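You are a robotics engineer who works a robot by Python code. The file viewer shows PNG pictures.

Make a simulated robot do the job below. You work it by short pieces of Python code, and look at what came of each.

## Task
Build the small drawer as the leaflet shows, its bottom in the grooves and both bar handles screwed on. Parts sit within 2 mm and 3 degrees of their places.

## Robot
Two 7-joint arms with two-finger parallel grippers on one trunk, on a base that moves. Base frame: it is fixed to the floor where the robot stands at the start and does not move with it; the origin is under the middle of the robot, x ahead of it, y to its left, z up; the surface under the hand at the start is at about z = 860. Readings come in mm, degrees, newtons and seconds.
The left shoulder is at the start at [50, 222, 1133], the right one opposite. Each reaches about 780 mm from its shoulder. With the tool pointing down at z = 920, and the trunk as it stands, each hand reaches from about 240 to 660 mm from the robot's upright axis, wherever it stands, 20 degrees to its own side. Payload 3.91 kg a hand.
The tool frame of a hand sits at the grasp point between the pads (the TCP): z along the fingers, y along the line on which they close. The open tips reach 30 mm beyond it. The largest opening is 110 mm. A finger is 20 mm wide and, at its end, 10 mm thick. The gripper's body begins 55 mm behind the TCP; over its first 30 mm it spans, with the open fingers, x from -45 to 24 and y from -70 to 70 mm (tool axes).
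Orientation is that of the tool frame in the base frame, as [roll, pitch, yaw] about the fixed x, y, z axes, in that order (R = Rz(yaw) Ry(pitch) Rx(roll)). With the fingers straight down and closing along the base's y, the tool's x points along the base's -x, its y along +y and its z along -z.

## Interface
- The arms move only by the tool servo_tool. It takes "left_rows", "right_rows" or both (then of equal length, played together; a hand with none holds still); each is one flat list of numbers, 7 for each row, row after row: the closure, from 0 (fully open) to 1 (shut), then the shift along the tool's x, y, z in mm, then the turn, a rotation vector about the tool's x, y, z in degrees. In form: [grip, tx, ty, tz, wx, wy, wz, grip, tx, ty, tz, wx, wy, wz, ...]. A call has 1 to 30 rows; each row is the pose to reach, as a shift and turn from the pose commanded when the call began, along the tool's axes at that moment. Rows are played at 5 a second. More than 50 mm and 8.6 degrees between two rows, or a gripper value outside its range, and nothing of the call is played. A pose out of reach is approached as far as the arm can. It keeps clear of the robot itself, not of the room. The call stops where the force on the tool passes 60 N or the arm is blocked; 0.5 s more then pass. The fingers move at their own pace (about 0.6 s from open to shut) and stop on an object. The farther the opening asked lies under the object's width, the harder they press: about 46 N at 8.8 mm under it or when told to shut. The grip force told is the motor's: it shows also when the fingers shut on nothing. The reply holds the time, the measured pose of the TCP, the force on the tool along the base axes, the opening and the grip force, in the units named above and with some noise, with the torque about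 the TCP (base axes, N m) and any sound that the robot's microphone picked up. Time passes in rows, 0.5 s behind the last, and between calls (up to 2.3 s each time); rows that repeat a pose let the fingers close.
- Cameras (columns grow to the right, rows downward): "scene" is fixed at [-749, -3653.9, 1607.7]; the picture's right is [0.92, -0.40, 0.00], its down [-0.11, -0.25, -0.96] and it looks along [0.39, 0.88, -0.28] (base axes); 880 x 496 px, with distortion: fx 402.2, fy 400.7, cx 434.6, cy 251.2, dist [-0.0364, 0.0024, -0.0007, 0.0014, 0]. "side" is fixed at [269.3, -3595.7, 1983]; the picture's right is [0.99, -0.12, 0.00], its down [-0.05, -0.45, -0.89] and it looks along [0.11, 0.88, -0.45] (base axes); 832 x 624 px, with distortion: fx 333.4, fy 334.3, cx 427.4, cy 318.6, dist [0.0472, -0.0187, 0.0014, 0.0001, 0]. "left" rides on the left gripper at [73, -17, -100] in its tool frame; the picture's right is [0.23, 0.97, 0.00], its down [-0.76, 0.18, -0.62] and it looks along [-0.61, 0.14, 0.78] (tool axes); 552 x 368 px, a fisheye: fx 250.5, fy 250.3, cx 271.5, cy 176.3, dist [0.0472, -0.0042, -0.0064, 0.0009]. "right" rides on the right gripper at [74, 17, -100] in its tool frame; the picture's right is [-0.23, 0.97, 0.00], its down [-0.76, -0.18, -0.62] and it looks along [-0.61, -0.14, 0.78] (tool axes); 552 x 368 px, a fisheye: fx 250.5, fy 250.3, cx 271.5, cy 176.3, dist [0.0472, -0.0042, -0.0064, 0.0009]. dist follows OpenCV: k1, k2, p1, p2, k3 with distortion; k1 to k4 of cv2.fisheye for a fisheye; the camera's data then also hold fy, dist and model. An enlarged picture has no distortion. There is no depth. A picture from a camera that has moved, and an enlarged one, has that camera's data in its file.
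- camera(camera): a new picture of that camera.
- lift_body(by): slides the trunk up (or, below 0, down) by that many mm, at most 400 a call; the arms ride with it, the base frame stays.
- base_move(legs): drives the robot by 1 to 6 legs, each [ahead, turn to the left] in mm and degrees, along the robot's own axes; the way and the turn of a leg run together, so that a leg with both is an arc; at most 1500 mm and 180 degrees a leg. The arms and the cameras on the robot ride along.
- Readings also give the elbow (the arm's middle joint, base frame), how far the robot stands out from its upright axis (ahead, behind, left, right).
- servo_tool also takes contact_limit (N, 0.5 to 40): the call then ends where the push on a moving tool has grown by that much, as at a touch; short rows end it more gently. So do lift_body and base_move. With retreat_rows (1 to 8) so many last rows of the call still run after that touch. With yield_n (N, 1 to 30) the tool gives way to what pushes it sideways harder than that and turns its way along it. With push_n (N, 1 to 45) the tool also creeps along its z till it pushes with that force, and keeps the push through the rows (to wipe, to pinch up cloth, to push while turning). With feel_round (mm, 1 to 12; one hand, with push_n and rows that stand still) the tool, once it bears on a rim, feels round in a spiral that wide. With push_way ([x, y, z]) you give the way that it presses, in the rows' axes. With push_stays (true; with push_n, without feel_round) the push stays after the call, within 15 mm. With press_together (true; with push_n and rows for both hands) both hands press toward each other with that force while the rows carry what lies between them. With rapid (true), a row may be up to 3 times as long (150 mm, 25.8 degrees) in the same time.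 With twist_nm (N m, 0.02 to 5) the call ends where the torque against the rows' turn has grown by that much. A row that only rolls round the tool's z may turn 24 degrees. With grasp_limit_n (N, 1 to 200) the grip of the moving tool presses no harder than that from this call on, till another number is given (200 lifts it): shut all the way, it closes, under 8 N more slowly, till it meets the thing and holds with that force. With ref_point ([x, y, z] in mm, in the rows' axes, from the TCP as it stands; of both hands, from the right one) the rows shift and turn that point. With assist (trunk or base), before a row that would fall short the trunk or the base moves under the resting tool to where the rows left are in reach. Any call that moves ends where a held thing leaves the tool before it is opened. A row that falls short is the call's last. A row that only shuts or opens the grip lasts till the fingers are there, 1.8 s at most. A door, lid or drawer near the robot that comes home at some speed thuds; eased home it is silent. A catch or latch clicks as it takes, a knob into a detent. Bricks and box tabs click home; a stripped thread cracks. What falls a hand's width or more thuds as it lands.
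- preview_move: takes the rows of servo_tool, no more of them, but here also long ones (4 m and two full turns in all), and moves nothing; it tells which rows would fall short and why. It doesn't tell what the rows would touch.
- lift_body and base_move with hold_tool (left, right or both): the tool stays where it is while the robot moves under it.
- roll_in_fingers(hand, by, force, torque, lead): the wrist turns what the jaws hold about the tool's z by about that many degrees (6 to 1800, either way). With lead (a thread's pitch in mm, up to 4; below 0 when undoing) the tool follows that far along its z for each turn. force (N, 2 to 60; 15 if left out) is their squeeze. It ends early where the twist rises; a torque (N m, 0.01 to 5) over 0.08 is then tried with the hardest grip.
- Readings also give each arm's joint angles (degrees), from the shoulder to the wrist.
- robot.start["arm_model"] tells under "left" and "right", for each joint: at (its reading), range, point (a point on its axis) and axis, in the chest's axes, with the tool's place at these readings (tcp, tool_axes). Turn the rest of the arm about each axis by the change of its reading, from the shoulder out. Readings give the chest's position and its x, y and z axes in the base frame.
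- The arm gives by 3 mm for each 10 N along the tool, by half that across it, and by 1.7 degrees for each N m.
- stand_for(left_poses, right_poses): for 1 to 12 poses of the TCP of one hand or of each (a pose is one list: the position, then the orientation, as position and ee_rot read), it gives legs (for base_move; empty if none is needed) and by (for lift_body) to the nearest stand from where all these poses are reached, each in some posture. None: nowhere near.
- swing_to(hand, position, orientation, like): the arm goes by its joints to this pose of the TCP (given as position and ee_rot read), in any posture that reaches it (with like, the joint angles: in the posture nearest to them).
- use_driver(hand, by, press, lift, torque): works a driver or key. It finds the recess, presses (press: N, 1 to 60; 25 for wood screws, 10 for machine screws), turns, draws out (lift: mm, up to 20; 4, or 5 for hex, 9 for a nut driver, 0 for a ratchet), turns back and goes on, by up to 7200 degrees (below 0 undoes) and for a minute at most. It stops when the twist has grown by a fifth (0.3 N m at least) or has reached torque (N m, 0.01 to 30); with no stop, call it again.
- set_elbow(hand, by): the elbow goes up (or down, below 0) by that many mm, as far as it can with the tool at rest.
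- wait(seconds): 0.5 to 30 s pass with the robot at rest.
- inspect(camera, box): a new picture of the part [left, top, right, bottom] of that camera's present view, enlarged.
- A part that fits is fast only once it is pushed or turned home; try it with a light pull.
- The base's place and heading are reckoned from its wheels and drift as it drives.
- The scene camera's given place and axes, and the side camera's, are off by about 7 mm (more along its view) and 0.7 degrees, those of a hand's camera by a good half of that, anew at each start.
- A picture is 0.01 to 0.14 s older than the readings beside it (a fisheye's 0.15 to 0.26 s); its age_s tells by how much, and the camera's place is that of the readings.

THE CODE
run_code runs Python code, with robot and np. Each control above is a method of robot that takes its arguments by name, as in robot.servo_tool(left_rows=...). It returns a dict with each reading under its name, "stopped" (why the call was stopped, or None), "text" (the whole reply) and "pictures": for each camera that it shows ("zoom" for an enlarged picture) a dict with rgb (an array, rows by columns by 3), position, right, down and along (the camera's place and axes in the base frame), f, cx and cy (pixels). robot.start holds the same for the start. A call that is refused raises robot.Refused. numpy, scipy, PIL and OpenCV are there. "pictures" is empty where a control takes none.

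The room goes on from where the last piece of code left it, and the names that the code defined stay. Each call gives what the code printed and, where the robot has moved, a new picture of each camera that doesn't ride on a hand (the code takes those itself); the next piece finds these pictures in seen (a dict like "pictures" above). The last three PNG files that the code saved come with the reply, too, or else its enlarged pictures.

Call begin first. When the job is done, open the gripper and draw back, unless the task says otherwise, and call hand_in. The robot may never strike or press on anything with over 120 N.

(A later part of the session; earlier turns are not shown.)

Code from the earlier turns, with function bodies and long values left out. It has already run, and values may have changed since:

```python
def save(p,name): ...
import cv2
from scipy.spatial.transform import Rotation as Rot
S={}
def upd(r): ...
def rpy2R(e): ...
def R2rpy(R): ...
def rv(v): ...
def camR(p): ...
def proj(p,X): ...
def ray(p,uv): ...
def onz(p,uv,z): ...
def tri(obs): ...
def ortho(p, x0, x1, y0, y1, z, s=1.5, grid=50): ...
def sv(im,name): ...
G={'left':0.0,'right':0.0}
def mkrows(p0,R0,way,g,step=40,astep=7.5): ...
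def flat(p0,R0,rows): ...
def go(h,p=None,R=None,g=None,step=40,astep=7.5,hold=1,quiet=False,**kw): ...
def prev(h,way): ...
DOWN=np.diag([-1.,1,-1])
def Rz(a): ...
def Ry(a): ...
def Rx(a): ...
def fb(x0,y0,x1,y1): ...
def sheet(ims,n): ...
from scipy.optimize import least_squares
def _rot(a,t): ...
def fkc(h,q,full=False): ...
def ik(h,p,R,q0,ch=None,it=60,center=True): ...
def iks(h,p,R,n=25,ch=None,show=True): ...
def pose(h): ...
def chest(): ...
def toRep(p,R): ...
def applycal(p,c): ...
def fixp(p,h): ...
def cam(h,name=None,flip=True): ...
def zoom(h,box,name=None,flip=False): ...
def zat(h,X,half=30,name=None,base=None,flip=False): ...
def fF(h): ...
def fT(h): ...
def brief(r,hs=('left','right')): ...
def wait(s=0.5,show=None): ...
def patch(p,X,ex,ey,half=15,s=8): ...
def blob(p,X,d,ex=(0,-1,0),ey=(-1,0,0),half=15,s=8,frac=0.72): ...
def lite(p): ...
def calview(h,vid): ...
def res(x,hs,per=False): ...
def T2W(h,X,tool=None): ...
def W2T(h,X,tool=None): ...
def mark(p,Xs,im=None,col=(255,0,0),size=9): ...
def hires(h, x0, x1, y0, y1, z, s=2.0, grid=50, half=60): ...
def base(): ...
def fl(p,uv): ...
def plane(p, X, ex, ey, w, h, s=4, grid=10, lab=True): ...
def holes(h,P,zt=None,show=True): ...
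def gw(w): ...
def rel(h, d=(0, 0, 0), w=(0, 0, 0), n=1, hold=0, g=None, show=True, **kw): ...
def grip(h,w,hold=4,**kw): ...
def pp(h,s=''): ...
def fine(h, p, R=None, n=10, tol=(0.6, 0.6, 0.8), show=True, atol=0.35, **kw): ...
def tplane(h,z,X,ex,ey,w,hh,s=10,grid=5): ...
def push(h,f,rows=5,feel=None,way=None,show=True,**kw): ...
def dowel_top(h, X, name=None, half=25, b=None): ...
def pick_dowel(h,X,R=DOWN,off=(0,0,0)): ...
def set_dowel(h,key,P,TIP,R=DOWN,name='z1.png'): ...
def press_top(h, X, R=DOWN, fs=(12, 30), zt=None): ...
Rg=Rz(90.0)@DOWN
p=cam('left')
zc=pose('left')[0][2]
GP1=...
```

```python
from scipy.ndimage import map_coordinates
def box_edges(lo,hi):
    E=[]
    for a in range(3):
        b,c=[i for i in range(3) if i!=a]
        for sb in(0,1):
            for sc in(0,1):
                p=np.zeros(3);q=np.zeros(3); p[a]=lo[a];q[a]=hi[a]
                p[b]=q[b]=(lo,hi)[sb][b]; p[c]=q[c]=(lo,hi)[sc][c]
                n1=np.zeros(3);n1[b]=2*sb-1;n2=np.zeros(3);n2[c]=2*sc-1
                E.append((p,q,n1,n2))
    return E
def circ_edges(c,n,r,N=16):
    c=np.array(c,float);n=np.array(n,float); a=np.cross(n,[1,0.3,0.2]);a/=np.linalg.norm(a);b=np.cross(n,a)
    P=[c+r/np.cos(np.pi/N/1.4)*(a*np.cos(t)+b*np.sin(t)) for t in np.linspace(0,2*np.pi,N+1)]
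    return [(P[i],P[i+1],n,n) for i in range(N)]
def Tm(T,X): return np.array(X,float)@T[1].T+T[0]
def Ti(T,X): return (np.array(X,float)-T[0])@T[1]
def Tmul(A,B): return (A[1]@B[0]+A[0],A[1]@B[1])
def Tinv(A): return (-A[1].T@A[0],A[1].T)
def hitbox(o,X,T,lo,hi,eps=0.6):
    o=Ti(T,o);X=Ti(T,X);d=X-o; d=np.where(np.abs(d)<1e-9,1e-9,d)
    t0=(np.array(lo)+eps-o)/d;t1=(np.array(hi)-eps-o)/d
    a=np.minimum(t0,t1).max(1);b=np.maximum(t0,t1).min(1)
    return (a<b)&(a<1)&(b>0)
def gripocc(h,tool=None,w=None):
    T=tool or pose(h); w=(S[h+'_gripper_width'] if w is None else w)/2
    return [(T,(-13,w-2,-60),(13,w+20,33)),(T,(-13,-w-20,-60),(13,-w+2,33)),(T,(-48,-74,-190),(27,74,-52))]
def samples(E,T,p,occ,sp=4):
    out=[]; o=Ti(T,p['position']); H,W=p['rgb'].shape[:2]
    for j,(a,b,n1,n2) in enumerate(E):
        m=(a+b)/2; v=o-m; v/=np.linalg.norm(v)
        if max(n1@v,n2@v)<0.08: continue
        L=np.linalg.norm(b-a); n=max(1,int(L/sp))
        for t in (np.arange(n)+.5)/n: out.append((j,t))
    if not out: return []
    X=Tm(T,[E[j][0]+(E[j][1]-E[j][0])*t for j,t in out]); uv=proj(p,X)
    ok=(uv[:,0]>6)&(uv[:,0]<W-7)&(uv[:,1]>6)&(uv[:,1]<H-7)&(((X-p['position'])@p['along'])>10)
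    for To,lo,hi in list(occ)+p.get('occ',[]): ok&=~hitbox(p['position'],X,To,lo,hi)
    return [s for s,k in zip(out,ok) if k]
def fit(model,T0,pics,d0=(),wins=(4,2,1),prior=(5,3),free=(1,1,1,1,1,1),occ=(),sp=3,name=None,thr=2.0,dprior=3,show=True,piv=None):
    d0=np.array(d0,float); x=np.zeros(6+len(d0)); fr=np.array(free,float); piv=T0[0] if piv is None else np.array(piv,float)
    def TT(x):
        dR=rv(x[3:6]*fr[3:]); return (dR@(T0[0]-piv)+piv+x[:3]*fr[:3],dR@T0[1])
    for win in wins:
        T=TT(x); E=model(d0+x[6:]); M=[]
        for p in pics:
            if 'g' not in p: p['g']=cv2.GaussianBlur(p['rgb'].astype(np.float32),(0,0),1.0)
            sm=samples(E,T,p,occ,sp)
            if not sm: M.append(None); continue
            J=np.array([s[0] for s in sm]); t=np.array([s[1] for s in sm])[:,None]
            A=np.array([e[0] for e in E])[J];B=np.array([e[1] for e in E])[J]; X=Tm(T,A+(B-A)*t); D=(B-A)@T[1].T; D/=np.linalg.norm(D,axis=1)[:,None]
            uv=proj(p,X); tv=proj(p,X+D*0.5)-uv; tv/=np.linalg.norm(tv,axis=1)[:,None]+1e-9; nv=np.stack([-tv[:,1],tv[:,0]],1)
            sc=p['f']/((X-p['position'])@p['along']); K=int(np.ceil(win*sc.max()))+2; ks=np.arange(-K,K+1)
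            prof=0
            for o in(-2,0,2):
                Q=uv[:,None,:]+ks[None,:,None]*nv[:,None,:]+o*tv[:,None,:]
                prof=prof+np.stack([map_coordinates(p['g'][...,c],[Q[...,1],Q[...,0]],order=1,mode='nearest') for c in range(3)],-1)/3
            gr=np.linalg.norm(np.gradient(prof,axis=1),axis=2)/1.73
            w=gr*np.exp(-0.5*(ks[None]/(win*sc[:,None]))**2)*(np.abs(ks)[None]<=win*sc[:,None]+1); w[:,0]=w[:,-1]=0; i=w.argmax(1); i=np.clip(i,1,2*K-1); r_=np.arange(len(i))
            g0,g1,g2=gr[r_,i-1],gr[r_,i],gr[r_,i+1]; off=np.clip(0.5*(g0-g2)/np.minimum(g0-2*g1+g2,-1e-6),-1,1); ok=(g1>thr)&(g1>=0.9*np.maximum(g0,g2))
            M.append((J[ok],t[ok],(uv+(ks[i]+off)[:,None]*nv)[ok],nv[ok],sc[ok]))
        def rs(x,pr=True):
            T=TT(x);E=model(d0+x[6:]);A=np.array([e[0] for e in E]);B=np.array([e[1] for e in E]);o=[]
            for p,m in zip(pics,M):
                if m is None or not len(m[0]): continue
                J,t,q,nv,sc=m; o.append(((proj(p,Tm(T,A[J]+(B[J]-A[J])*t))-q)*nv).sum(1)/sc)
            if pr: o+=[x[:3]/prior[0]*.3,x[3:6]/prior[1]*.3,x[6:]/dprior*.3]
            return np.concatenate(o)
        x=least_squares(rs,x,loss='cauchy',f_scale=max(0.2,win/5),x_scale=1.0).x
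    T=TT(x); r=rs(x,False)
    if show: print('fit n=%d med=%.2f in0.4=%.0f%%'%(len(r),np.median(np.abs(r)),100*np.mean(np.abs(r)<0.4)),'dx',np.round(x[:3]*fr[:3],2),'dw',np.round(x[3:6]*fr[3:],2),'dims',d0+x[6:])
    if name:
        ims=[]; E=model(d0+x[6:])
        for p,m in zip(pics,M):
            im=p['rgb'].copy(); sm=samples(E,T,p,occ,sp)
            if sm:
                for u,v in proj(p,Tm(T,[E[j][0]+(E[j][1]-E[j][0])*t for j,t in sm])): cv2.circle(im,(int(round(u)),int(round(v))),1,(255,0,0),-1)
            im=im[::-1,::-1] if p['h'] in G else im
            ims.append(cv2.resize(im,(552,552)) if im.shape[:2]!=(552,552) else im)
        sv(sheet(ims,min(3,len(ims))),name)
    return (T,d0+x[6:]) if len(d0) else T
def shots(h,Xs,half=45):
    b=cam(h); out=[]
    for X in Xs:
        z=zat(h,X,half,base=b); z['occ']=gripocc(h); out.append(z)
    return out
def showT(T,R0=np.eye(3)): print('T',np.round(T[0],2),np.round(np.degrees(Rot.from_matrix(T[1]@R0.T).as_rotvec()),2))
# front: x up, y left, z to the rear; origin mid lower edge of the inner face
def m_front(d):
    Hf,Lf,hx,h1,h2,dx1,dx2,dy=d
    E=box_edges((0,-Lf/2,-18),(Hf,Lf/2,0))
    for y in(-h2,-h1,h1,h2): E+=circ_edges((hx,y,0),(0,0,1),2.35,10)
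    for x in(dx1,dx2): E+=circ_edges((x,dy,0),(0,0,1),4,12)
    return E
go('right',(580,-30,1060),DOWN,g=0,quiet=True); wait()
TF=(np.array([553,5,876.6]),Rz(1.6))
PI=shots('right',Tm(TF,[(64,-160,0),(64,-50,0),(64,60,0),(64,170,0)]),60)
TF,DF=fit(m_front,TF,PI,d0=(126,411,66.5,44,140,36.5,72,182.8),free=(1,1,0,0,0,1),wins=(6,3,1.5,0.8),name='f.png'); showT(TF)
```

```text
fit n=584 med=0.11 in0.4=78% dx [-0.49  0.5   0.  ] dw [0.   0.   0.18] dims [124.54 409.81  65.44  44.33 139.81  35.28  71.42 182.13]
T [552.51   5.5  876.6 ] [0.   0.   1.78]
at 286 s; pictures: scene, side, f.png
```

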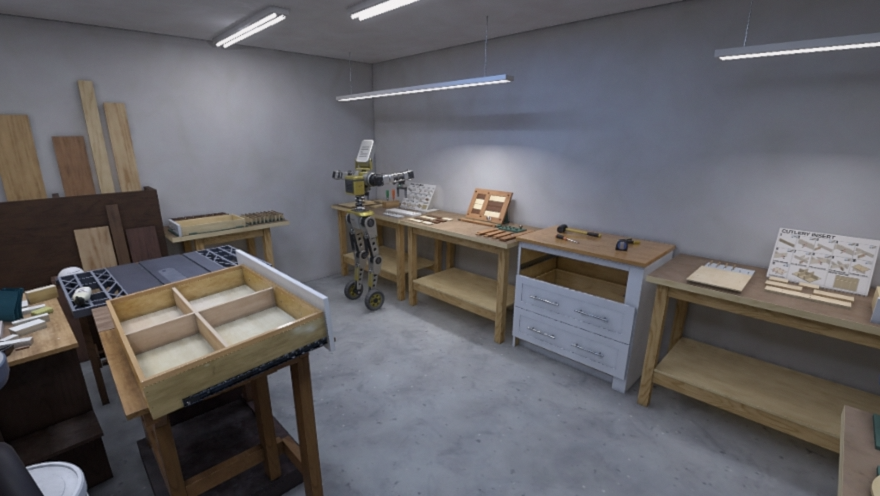

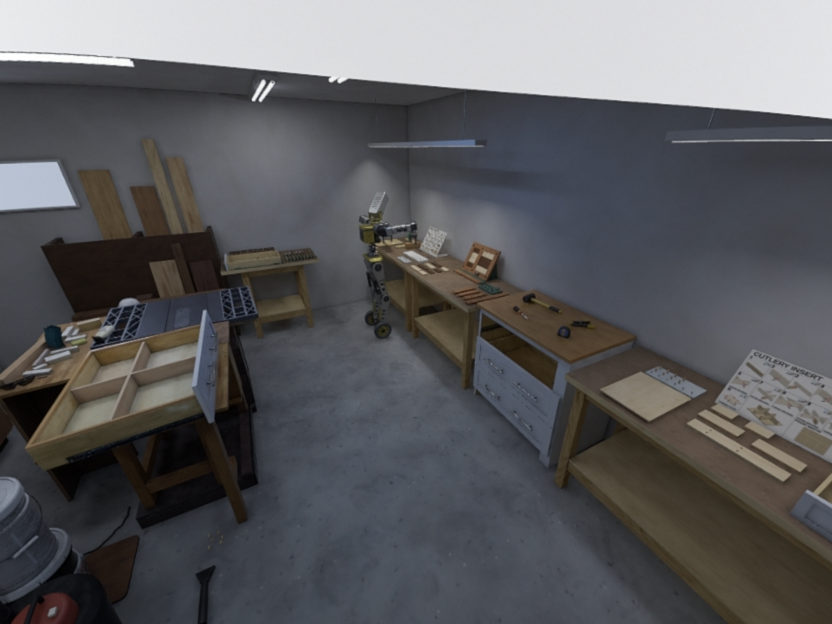

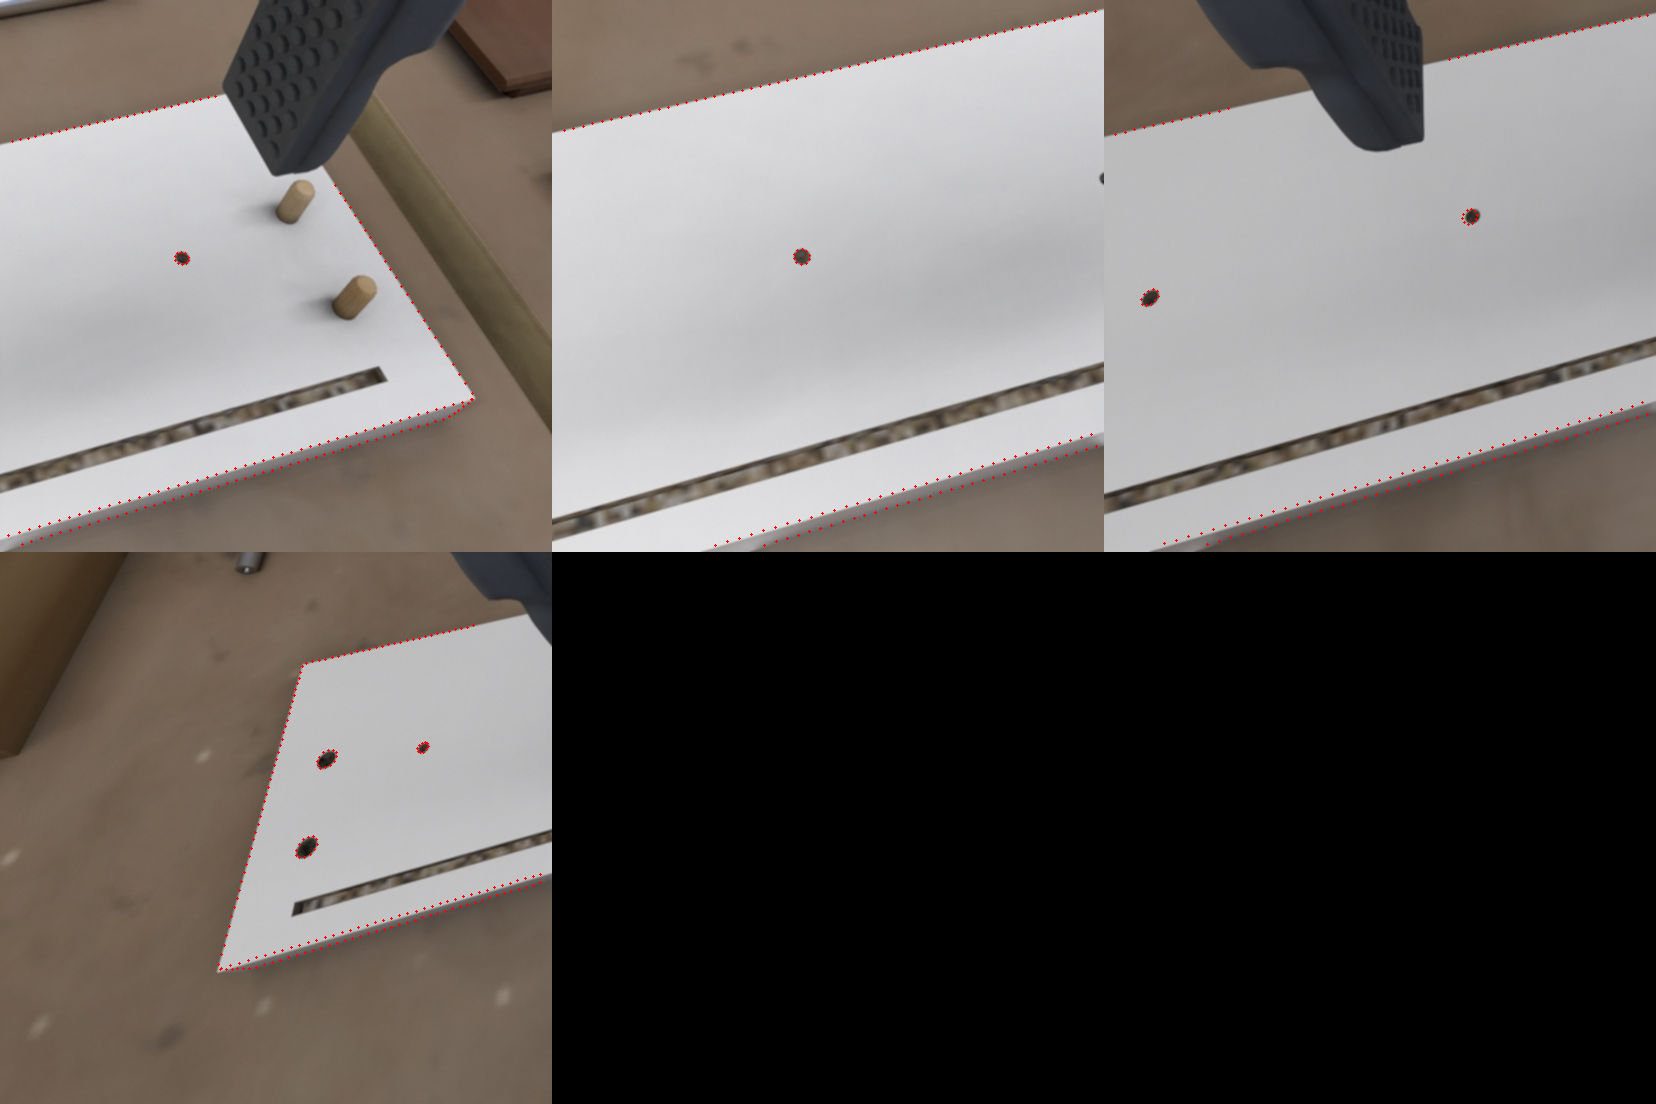

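```python
HF,LF,HX,H1,H2,DX1,DX2,DY=125,410.8,66,44.2,140.2,35.8,71.6,182.6
HS,LS,TS_=89.5,245,15
def m_frontE(d=None,dow=()):
    E=box_edges((0,-LF/2,-18),(HF,LF/2,0))
    for y in(-H2,-H1,H1,H2): E+=circ_edges((HX,y,0),(0,0,1),2.35,10)
    for x in (11,16.3): E.append((np.array([x,-180,0.]),np.array([x,180,0.]),np.array([0,0,1.]),np.array([0,0,1.])))
    return E
def m_side(d=None): return box_edges((0,-TS_/2,0),(HS,TS_/2,LS))
Tside=(np.array([370,573,867.]),np.array([[1,0,0],[0,0,1],[0,-1,0.]]).T)
GS=Tmul(Tinv(GP1),Tside)
def tool_for(Tobj,Gobj): return Tmul(Tobj,Tinv(Gobj))
def lift_of(T,d): return (T[0]+np.array(d,float),T[1])
Tt=tool_for(Tmul(TF,(np.array([0,-DY,45.]),np.eye(3))),GS); print(Tt)
go('right',(480,-330,1080),DOWN,quiet=True)
prev('left',[((460,300,1120),pose('left')[1]),((480,150,1120),Tt[1]),(Tt[0]+[0,0,40],Tt[1]),(Tt[0]-[0,0,45],Tt[1])])
iks('left',Tt[0],Tt[1]); print(S['left_joint angles'])
```

```text
(array([ 602.11, -147.43, 1043.47]), array([[ 0.  , -1.  ,  0.03],
       [ 0.01, -0.03, -1.  ],
       [ 1.  ,  0.  ,  0.01]]))
every row is in reach
   left [  62.   13.  -85.   69.   -8.   33. -110.] margin 36 elbow [ 431.  271. 1103.]
   left [  81.    9. -118.   69. -133.  -39.   37.] margin 29 elbow [ 462.  253. 1186.]
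   left [ 44.   6. -54.  69. -57.  43. -84.] margin 29 elbow [ 386.  239. 1035.]
   left [ 44.   5. -52.  69. 121. -44.  97.] margin 28 elbow [ 384.  237. 1033.]
[85.8, 92.5, -100.6, 110.2, 85.2, -76.2, 108.2]
at 288 s; pictures: scene, side
```

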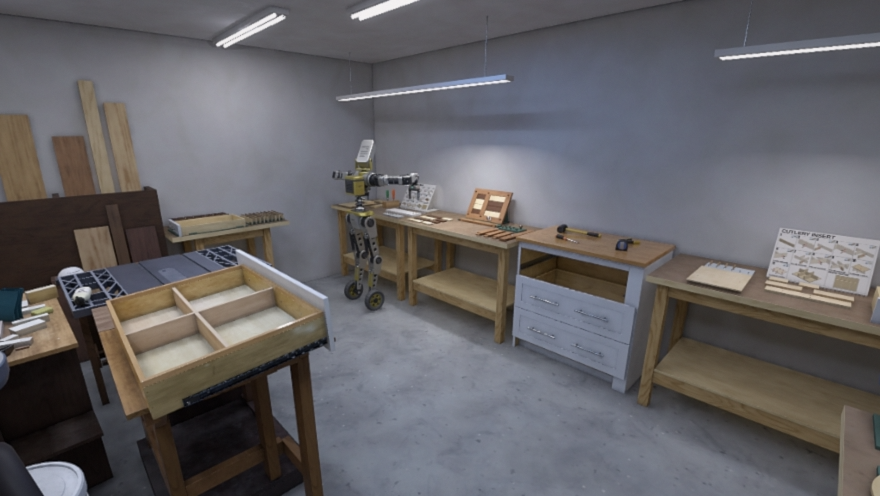

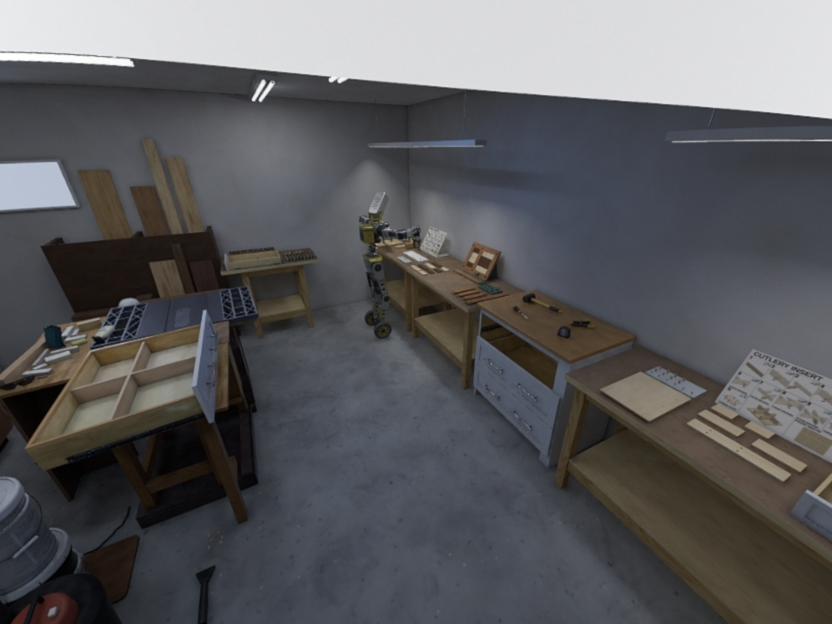

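```python
CAMT={'left':np.array([73,-17,-100.]),'right':np.array([74,17,-100.])}
def lookpose(h,cp,tg,al=22,roll=0):
    cp=np.array(cp,float); d=np.array(tg,float)-cp; d/=np.linalg.norm(d)
    yaw=np.degrees(np.arctan2(d[1],d[0])); el=np.degrees(np.arccos(-d[2]))
    R=rv(d*roll)@Rz(yaw)@Ry(-(el-al))@DOWN
    return cp-R@CAMT[h],R
def look(h,cp,tg,al=22,roll=0,**kw):
    p,R=lookpose(h,cp,tg,al,roll); r=go(h,p,R,hold=3,quiet=True,**kw)
    if 'out of reach' in r['text']: print('short',h)
    return r
go('left',(460,300,1120),step=30,quiet=True)
go('left',(480,150,1120),Tt[1],step=25,astep=5,quiet=True)
go('left',Tt[0]+[0,0,40],Tt[1],step=25,quiet=True)
go('left',Tt[0]-[0,0,10],Tt[1],step=15,hold=3); print(S['left_joint angles'])
print(lookpose('right',(450,-330,1020),(600,-177,910)))
look('right',(450,-330,1020),(600,-177,910))
TS=Tmul(pose('left'),GS)
P1=shots('right',[(600,-177,900),(600,-177,1000)],65)
TS1=fit(m_side,TS,P1,occ=gripocc('left'),wins=(6,3,1.5,.8),name='f.png'); showT(TS1)
```

```text
t=299 stop=None | l p=[ 601.6 -145.6 1036.3] z=[ 0.03  -1.     0.005] x=[-0.    0.01  1.  ] F=[ 0.5  0.1 -2.5] T=[ 0.04 -0.05  0.  ] w=89.6 g=46
[45.6, 7.5, -57.9, 68.3, 130.0, -41.5, 91.6]
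(array([ 547.11, -255.23,  992.71]), array([[-0.53, -0.71,  0.46],
       [-0.54,  0.7 ,  0.47],
       [-0.65,  0.  , -0.76]]))
fit n=140 med=0.10 in0.4=95% dx [ 4.31 11.11 -5.39] dw [ 1.03 -0.38 -2.01] dims []
T [ 562.4  -164.34  909.11] [ 0.92 -0.51 -0.11]
at 301 s; pictures: scene, side, f.png
```

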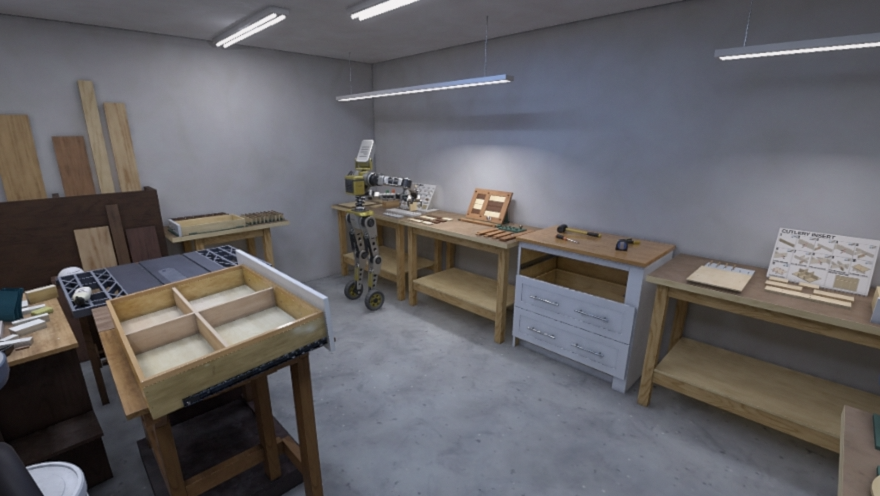

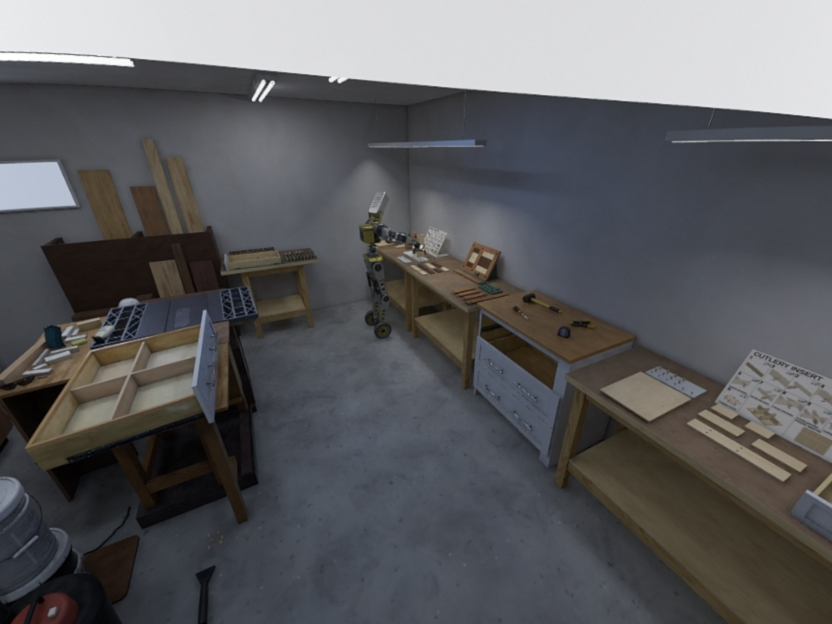

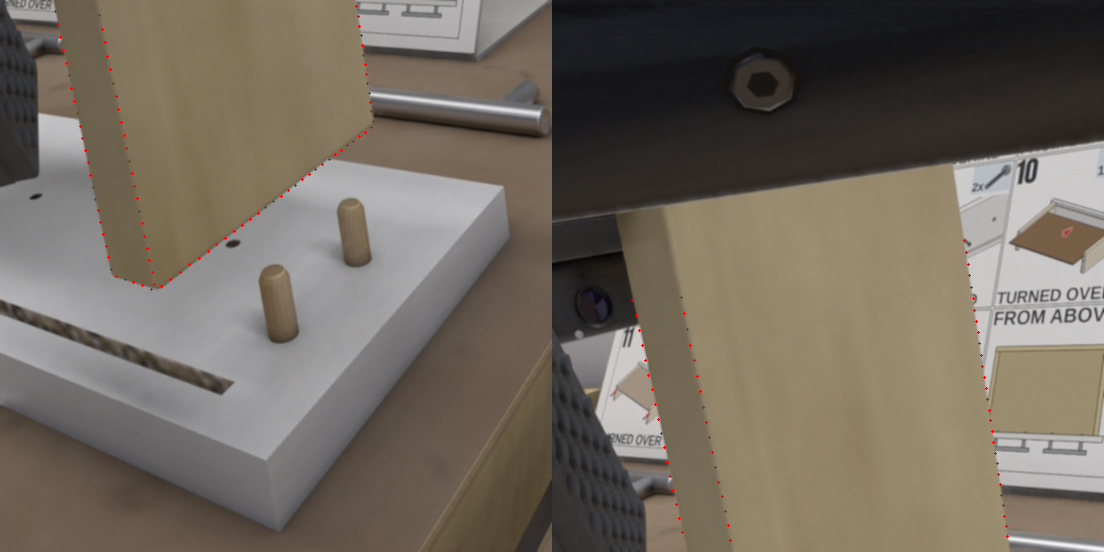

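```python
def movecam(p,D):
    q=dict(p); q['position']=Tm(D,p['position']); q['right'],q['down'],q['along']=(D[1]@camR(p)).T
    q['occ']=[(Tmul(D,T),lo,hi) for T,lo,hi in p.get('occ',[])]; return q
def anchor(pics,model,T,occ=(),wins=(3,1.5,.8),prior=(0.6,0.15),show=True,name=None):
    Tv=fit(model,T,pics,occ=occ,wins=wins,prior=prior,piv=pics[0]['position'],show=show,name=name); D=Tmul(T,Tinv(Tv))
    return [movecam(p,D) for p in pics]
def sideocc(T): return [(T,(-1,-TS_/2-1,-1),(HS+1,TS_/2+1,LS+1))]
look('right',(585,-420,1000),(600,-177,915)); V1=shots('right',[(600,-177,890),(600,-177,990)],65)
look('right',(450,-330,1020),(600,-177,910))
look('right',(345,-215,1010),(590,-177,915)); V2=shots('right',[(580,-177,890),(580,-177,990),(580,-70,880)],55)
oc=sideocc(TS1)+gripocc('left')
V1a=anchor(V1,m_frontE,TF,oc); V2a=anchor(V2,m_frontE,TF,oc,name='g.png')
TS1=fit(m_side,TS,V1a+V2a,occ=gripocc('left'),wins=(8,4,1.5,.8),name='f.png'); showT(Tmul(Tinv(TF),TS1))
```

```text
short right
fit n=215 med=0.08 in0.4=93% dx [ 1.73 -0.01  0.13] dw [0.08 0.29 0.06] dims []
fit n=500 med=0.06 in0.4=100% dx [ 1.28 -2.72 -0.58] dw [ 0.21 -0.08  0.43] dims []
fit n=256 med=0.06 in0.4=89% dx [-2.42  4.44 -1.79] dw [-0.17  0.3  -0.8 ] dims []
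T [  -2.34 -176.52   36.11] [-0.26  0.19 -0.69]
at 307 s; pictures: scene, side, g.png, f.png
```

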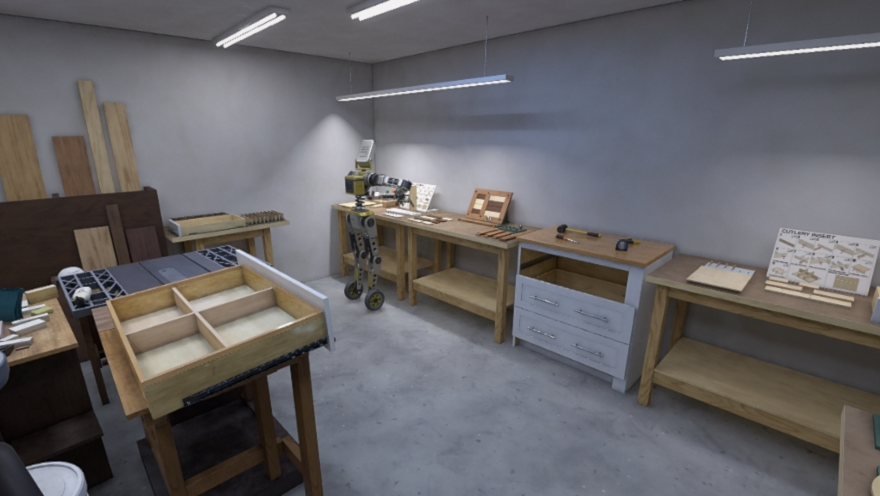

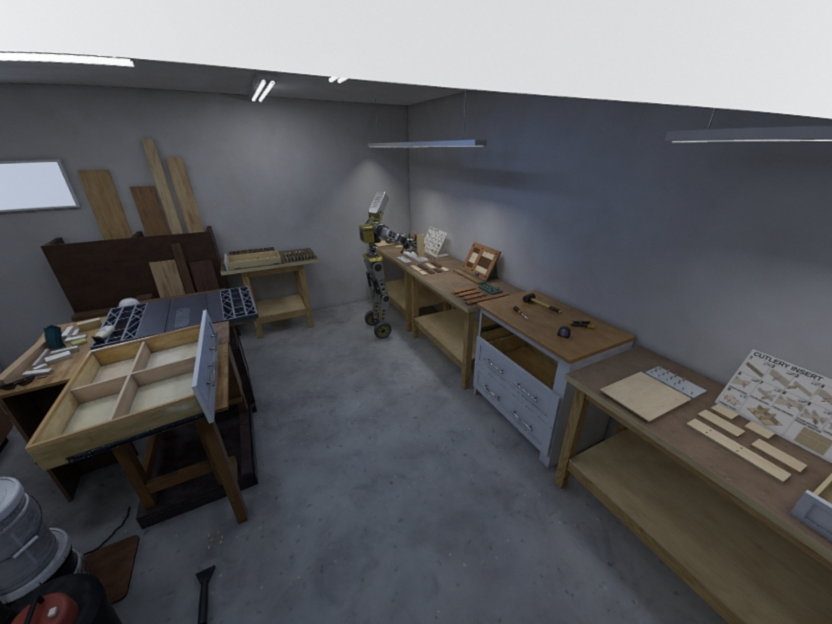

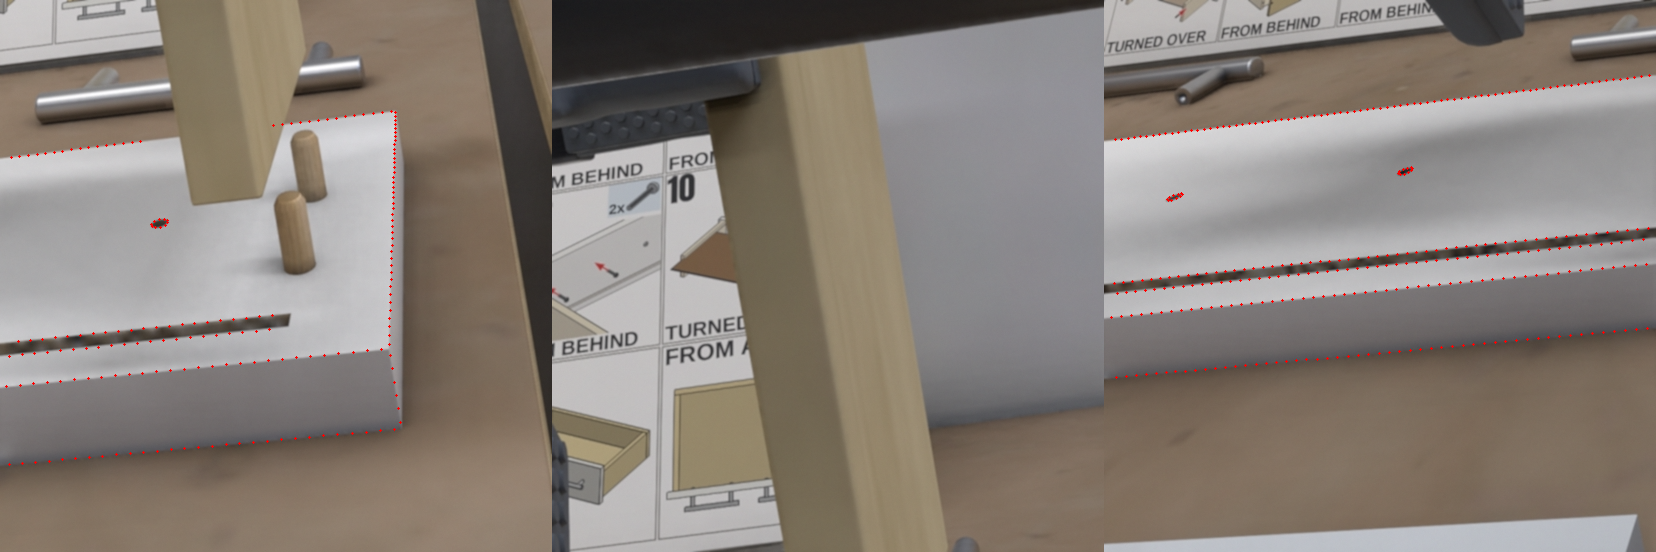

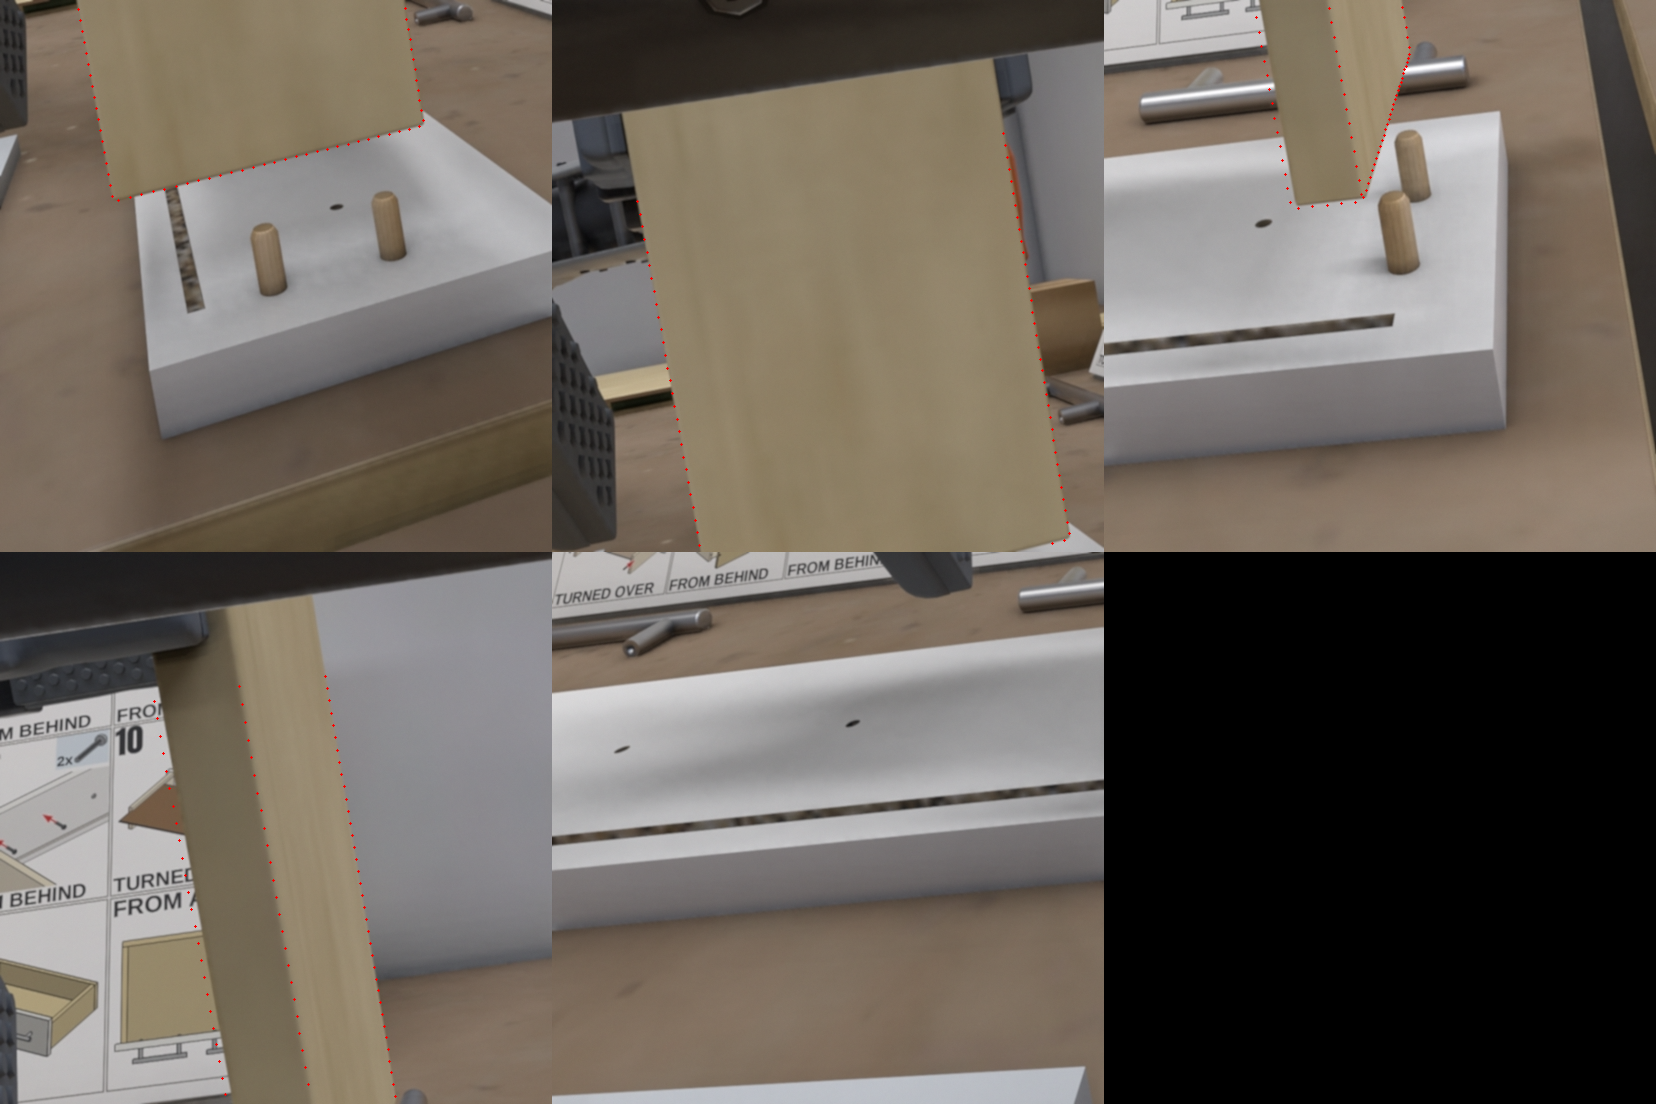

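```python
def cyl_edges(a,b,r,o):
    a=np.array(a,float);b=np.array(b,float); ax=(b-a)/np.linalg.norm(b-a); v=o-a; v-=ax*(v@ax); L=np.linalg.norm(v); v/=L; s=np.cross(ax,v); c=r/L; E=[]
    for sg in(-1,1):
        n=r*(c*v+sg*np.sqrt(1-c*c)*s); w=(o-a)/np.linalg.norm(o-a); E.append((a+n,b+n,w,w))
    return E
def m_front_d(T,p,ys):
    o=Ti(T,p['position']); E=m_frontE()
    for y in ys:
        for x in(DX1,DX2): E+=cyl_edges((x,y,1),(x,y,15),3.95,o)*4
    return lambda d=None:E
V1a=anchor(V1,m_front_d(TF,V1[0],[-DY]),TF,oc); V2a=anchor(V2,m_front_d(TF,V2[0],[-DY]),TF,oc,name='g.png')
TS1,dd=fit(lambda d:box_edges((0,-d[1]/2,0),(d[0],d[1]/2,LS)),TS1,V1a+V2a,d0=(89.5,14.3),occ=gripocc('left'),wins=(2,1.2,.8)); showT(Tmul(Tinv(TF),TS1))
HS,TS_=dd
GS=Tmul(Tinv(pose('left')),TS1)
Tt=tool_for(Tmul(TF,(np.array([0,-DY,22.]),np.eye(3))),GS)
fine('left',Tt[0],Tt[1],tol=(.7,.7,1.2))
TS=Tmul(pose('left'),GS); oc=sideocc(TS)+gripocc('left')
V2=shots('right',[(580,-177,890),(580,-177,990),(580,-70,880)],55)
V2a=anchor(V2,m_front_d(TF,V2[0],[-DY]),TF,oc)
TS1=fit(m_side,TS,V2a,occ=gripocc('left'),wins=(3,1.5,.8),prior=(0.7,0.2),name='f.png'); showT(Tmul(Tinv(TF),TS1))
```

```text
fit n=280 med=0.10 in0.4=91% dx [ 3.37 -1.05  1.59] dw [-0.06  0.63  0.24] dims []
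fit n=563 med=0.06 in0.4=99% dx [ 1.59 -3.16 -0.88] dw [ 0.25 -0.1   0.5 ] dims []
fit n=262 med=0.04 in0.4=97% dx [-0.27 -0.31 -0.63] dw [ 0.11 -0.35 -0.09] dims [89.2  13.86]
T [  -2.62 -176.82   35.48] [-0.16 -0.16 -0.78]
tries 6 t=312 stop=None | l p=[ 605.  -151.  1022.9] z=[ 0.04  -0.999  0.003] x=[0. 0. 1.] F=[ 0.4 -0.8 -2.2] T=[ 0.05  0.03 -0.01] w=89.6 g=46
fit n=533 med=0.07 in0.4=99% dx [ 1.5  -2.93 -0.87] dw [ 0.25 -0.14  0.4 ] dims []
fit n=151 med=0.04 in0.4=99% dx [-0.15  0.23  0.1 ] dw [ 0.2  -0.25 -0.07] dims []
T [   0.64 -182.43   21.99] [ 0.14 -0.34 -0.15]
at 312 s; pictures: scene, side, g.png, f.png
```

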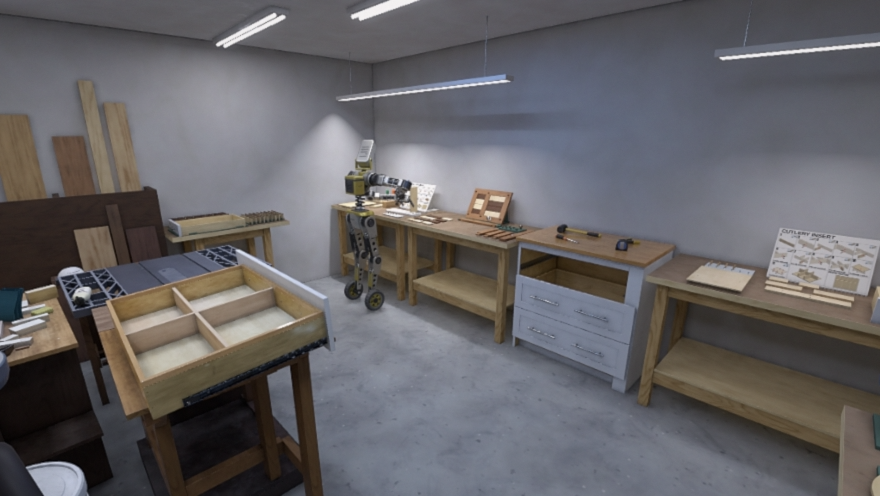

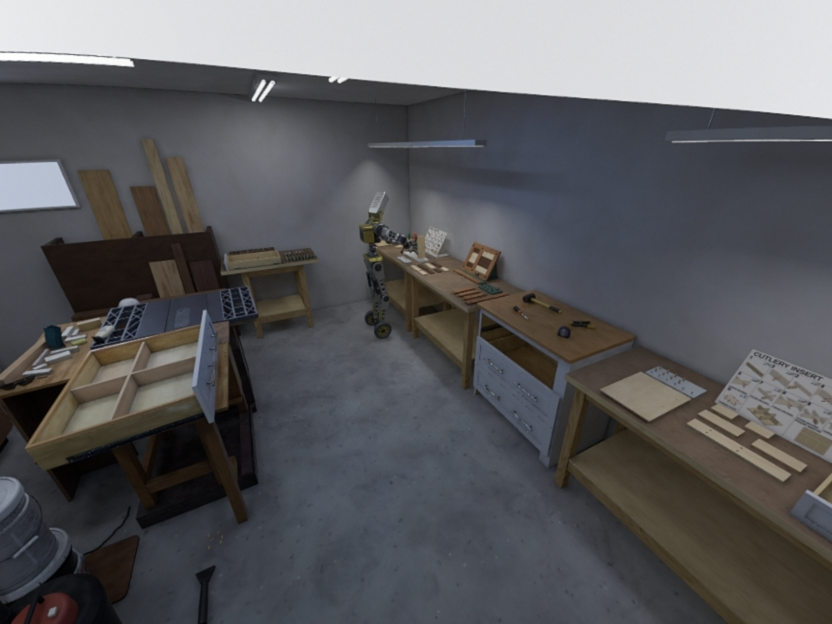

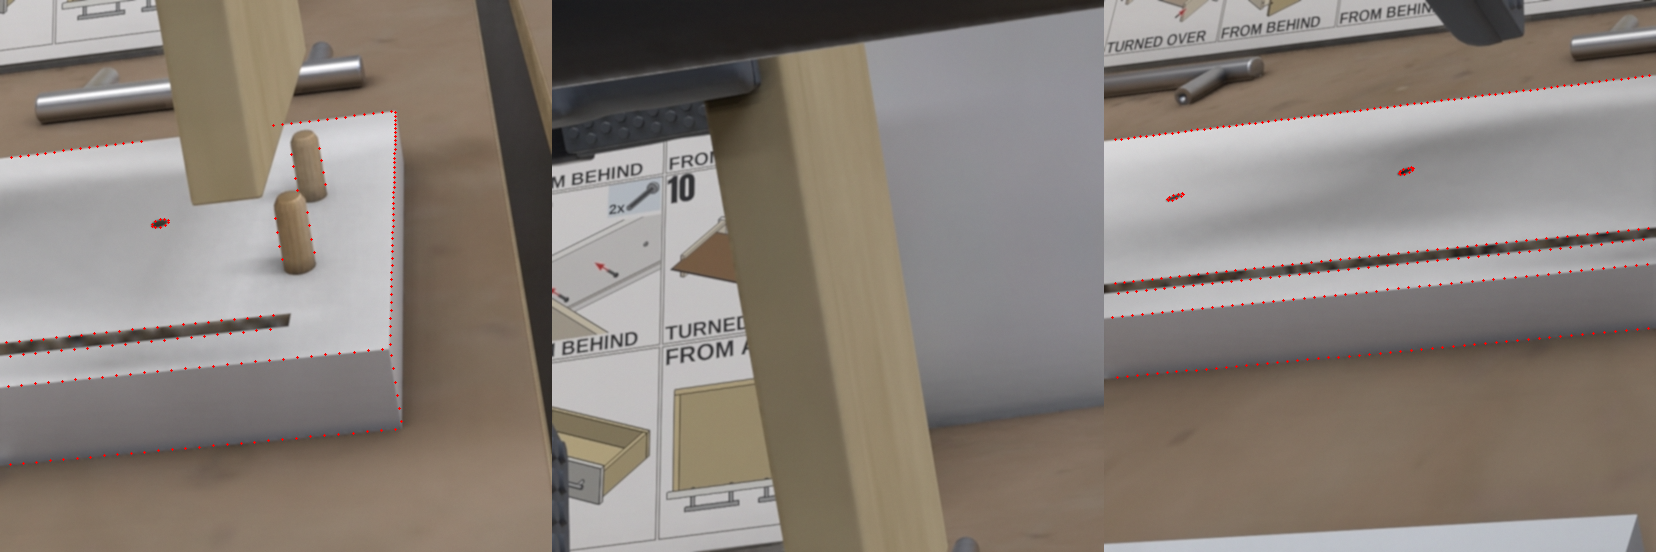

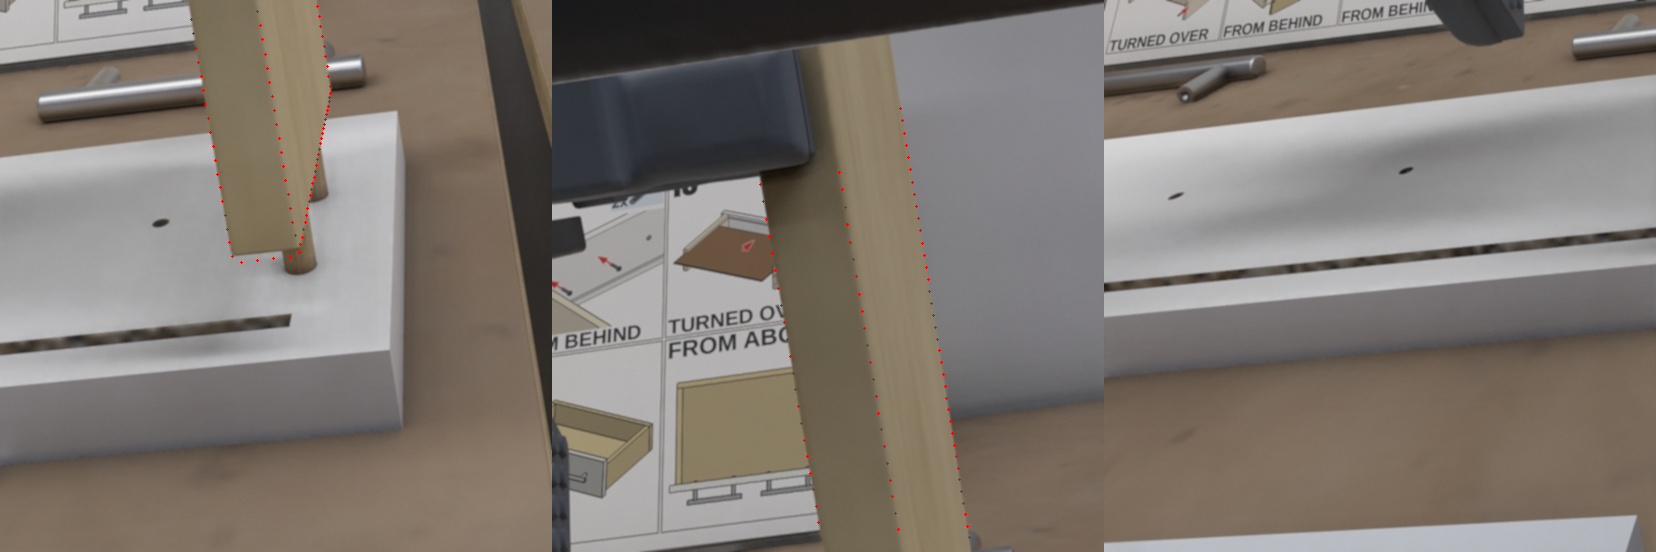

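```python
r=push('left',15,feel=3,way=(0,0,-1))
V2=shots('right',[(580,-177,890),(580,-177,990)],55); sv(sheet([p['rgb'][::-1,::-1] for p in V2],2),'f.png')
showT(Tmul(Tinv(TF),Tmul(pose('left'),GS)))
```

```text
t=329 stop=None | l p=[ 602.1 -150.7 1011.6] z=[ 0.002 -1.     0.019] x=[-0.01  0.02  1.  ] F=[-0.1 -1.   3.8] T=[-0.37 -0.16 -0.19] w=89.6 g=46
   the left tool went since the first touch: [-2.3, -0.9, -3.6]
T [  -2.35 -182.34   10.69] [-0.92 -0.43 -2.28]
at 329 s; pictures: scene, side, f.png
```

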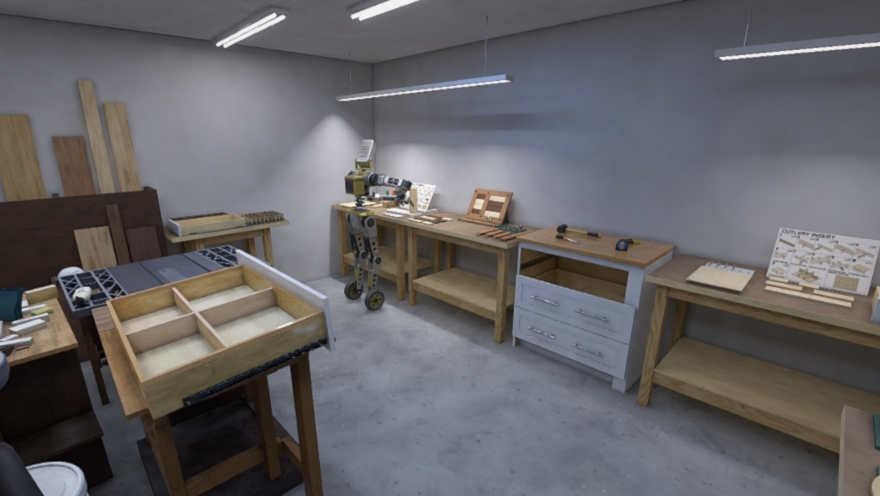

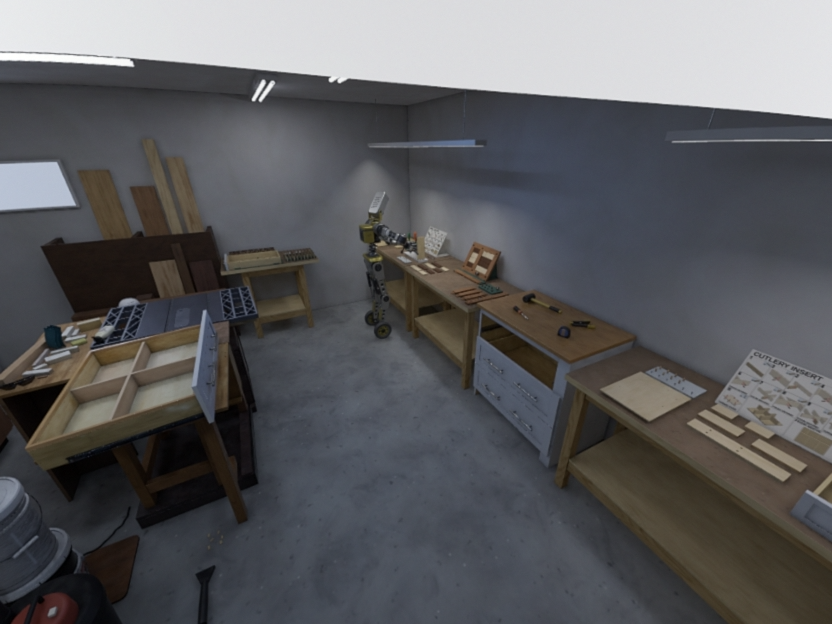

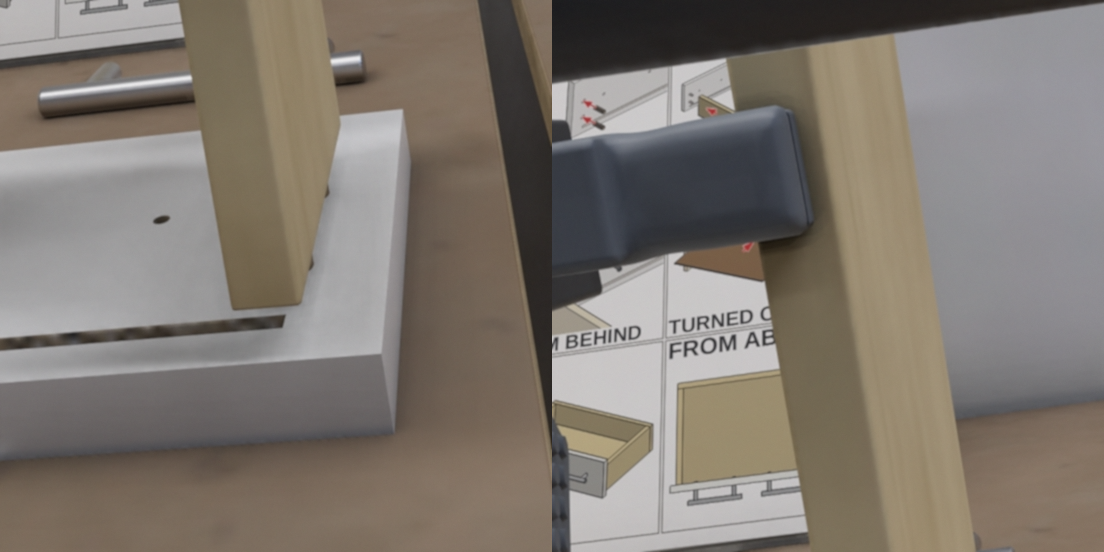

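```python
r=push('left',15,rows=10,way=(0,0,-1))
r=push('left',25,rows=10,way=(0,0,-1))
V2=shots('right',[(580,-177,890),(580,-177,990)],55); sv(sheet([p['rgb'][::-1,::-1] for p in V2],2),'f.png')
showT(Tmul(Tinv(TF),Tmul(pose('left'),GS)))
```

```text
t=331 stop=None | l p=[ 602.4 -150.5 1011.4] z=[-0.002 -1.     0.023] x=[-0.    0.02  1.  ] F=[-0.  -0.4 12. ] T=[-0.25  0.07 -0.19] w=89.6 g=46
t=334 stop=None | l p=[ 601.9 -150.6 1010.3] z=[-0.    -0.999  0.035] x=[-0.    0.03  1.  ] F=[-2.9 -0.6 22.7] T=[-0.29  0.19  0.08] w=89.6 g=46
T [  -2.84 -184.19    9.9 ] [-1.85 -0.33 -2.38]
at 334 s; pictures: scene, side, f.png
```

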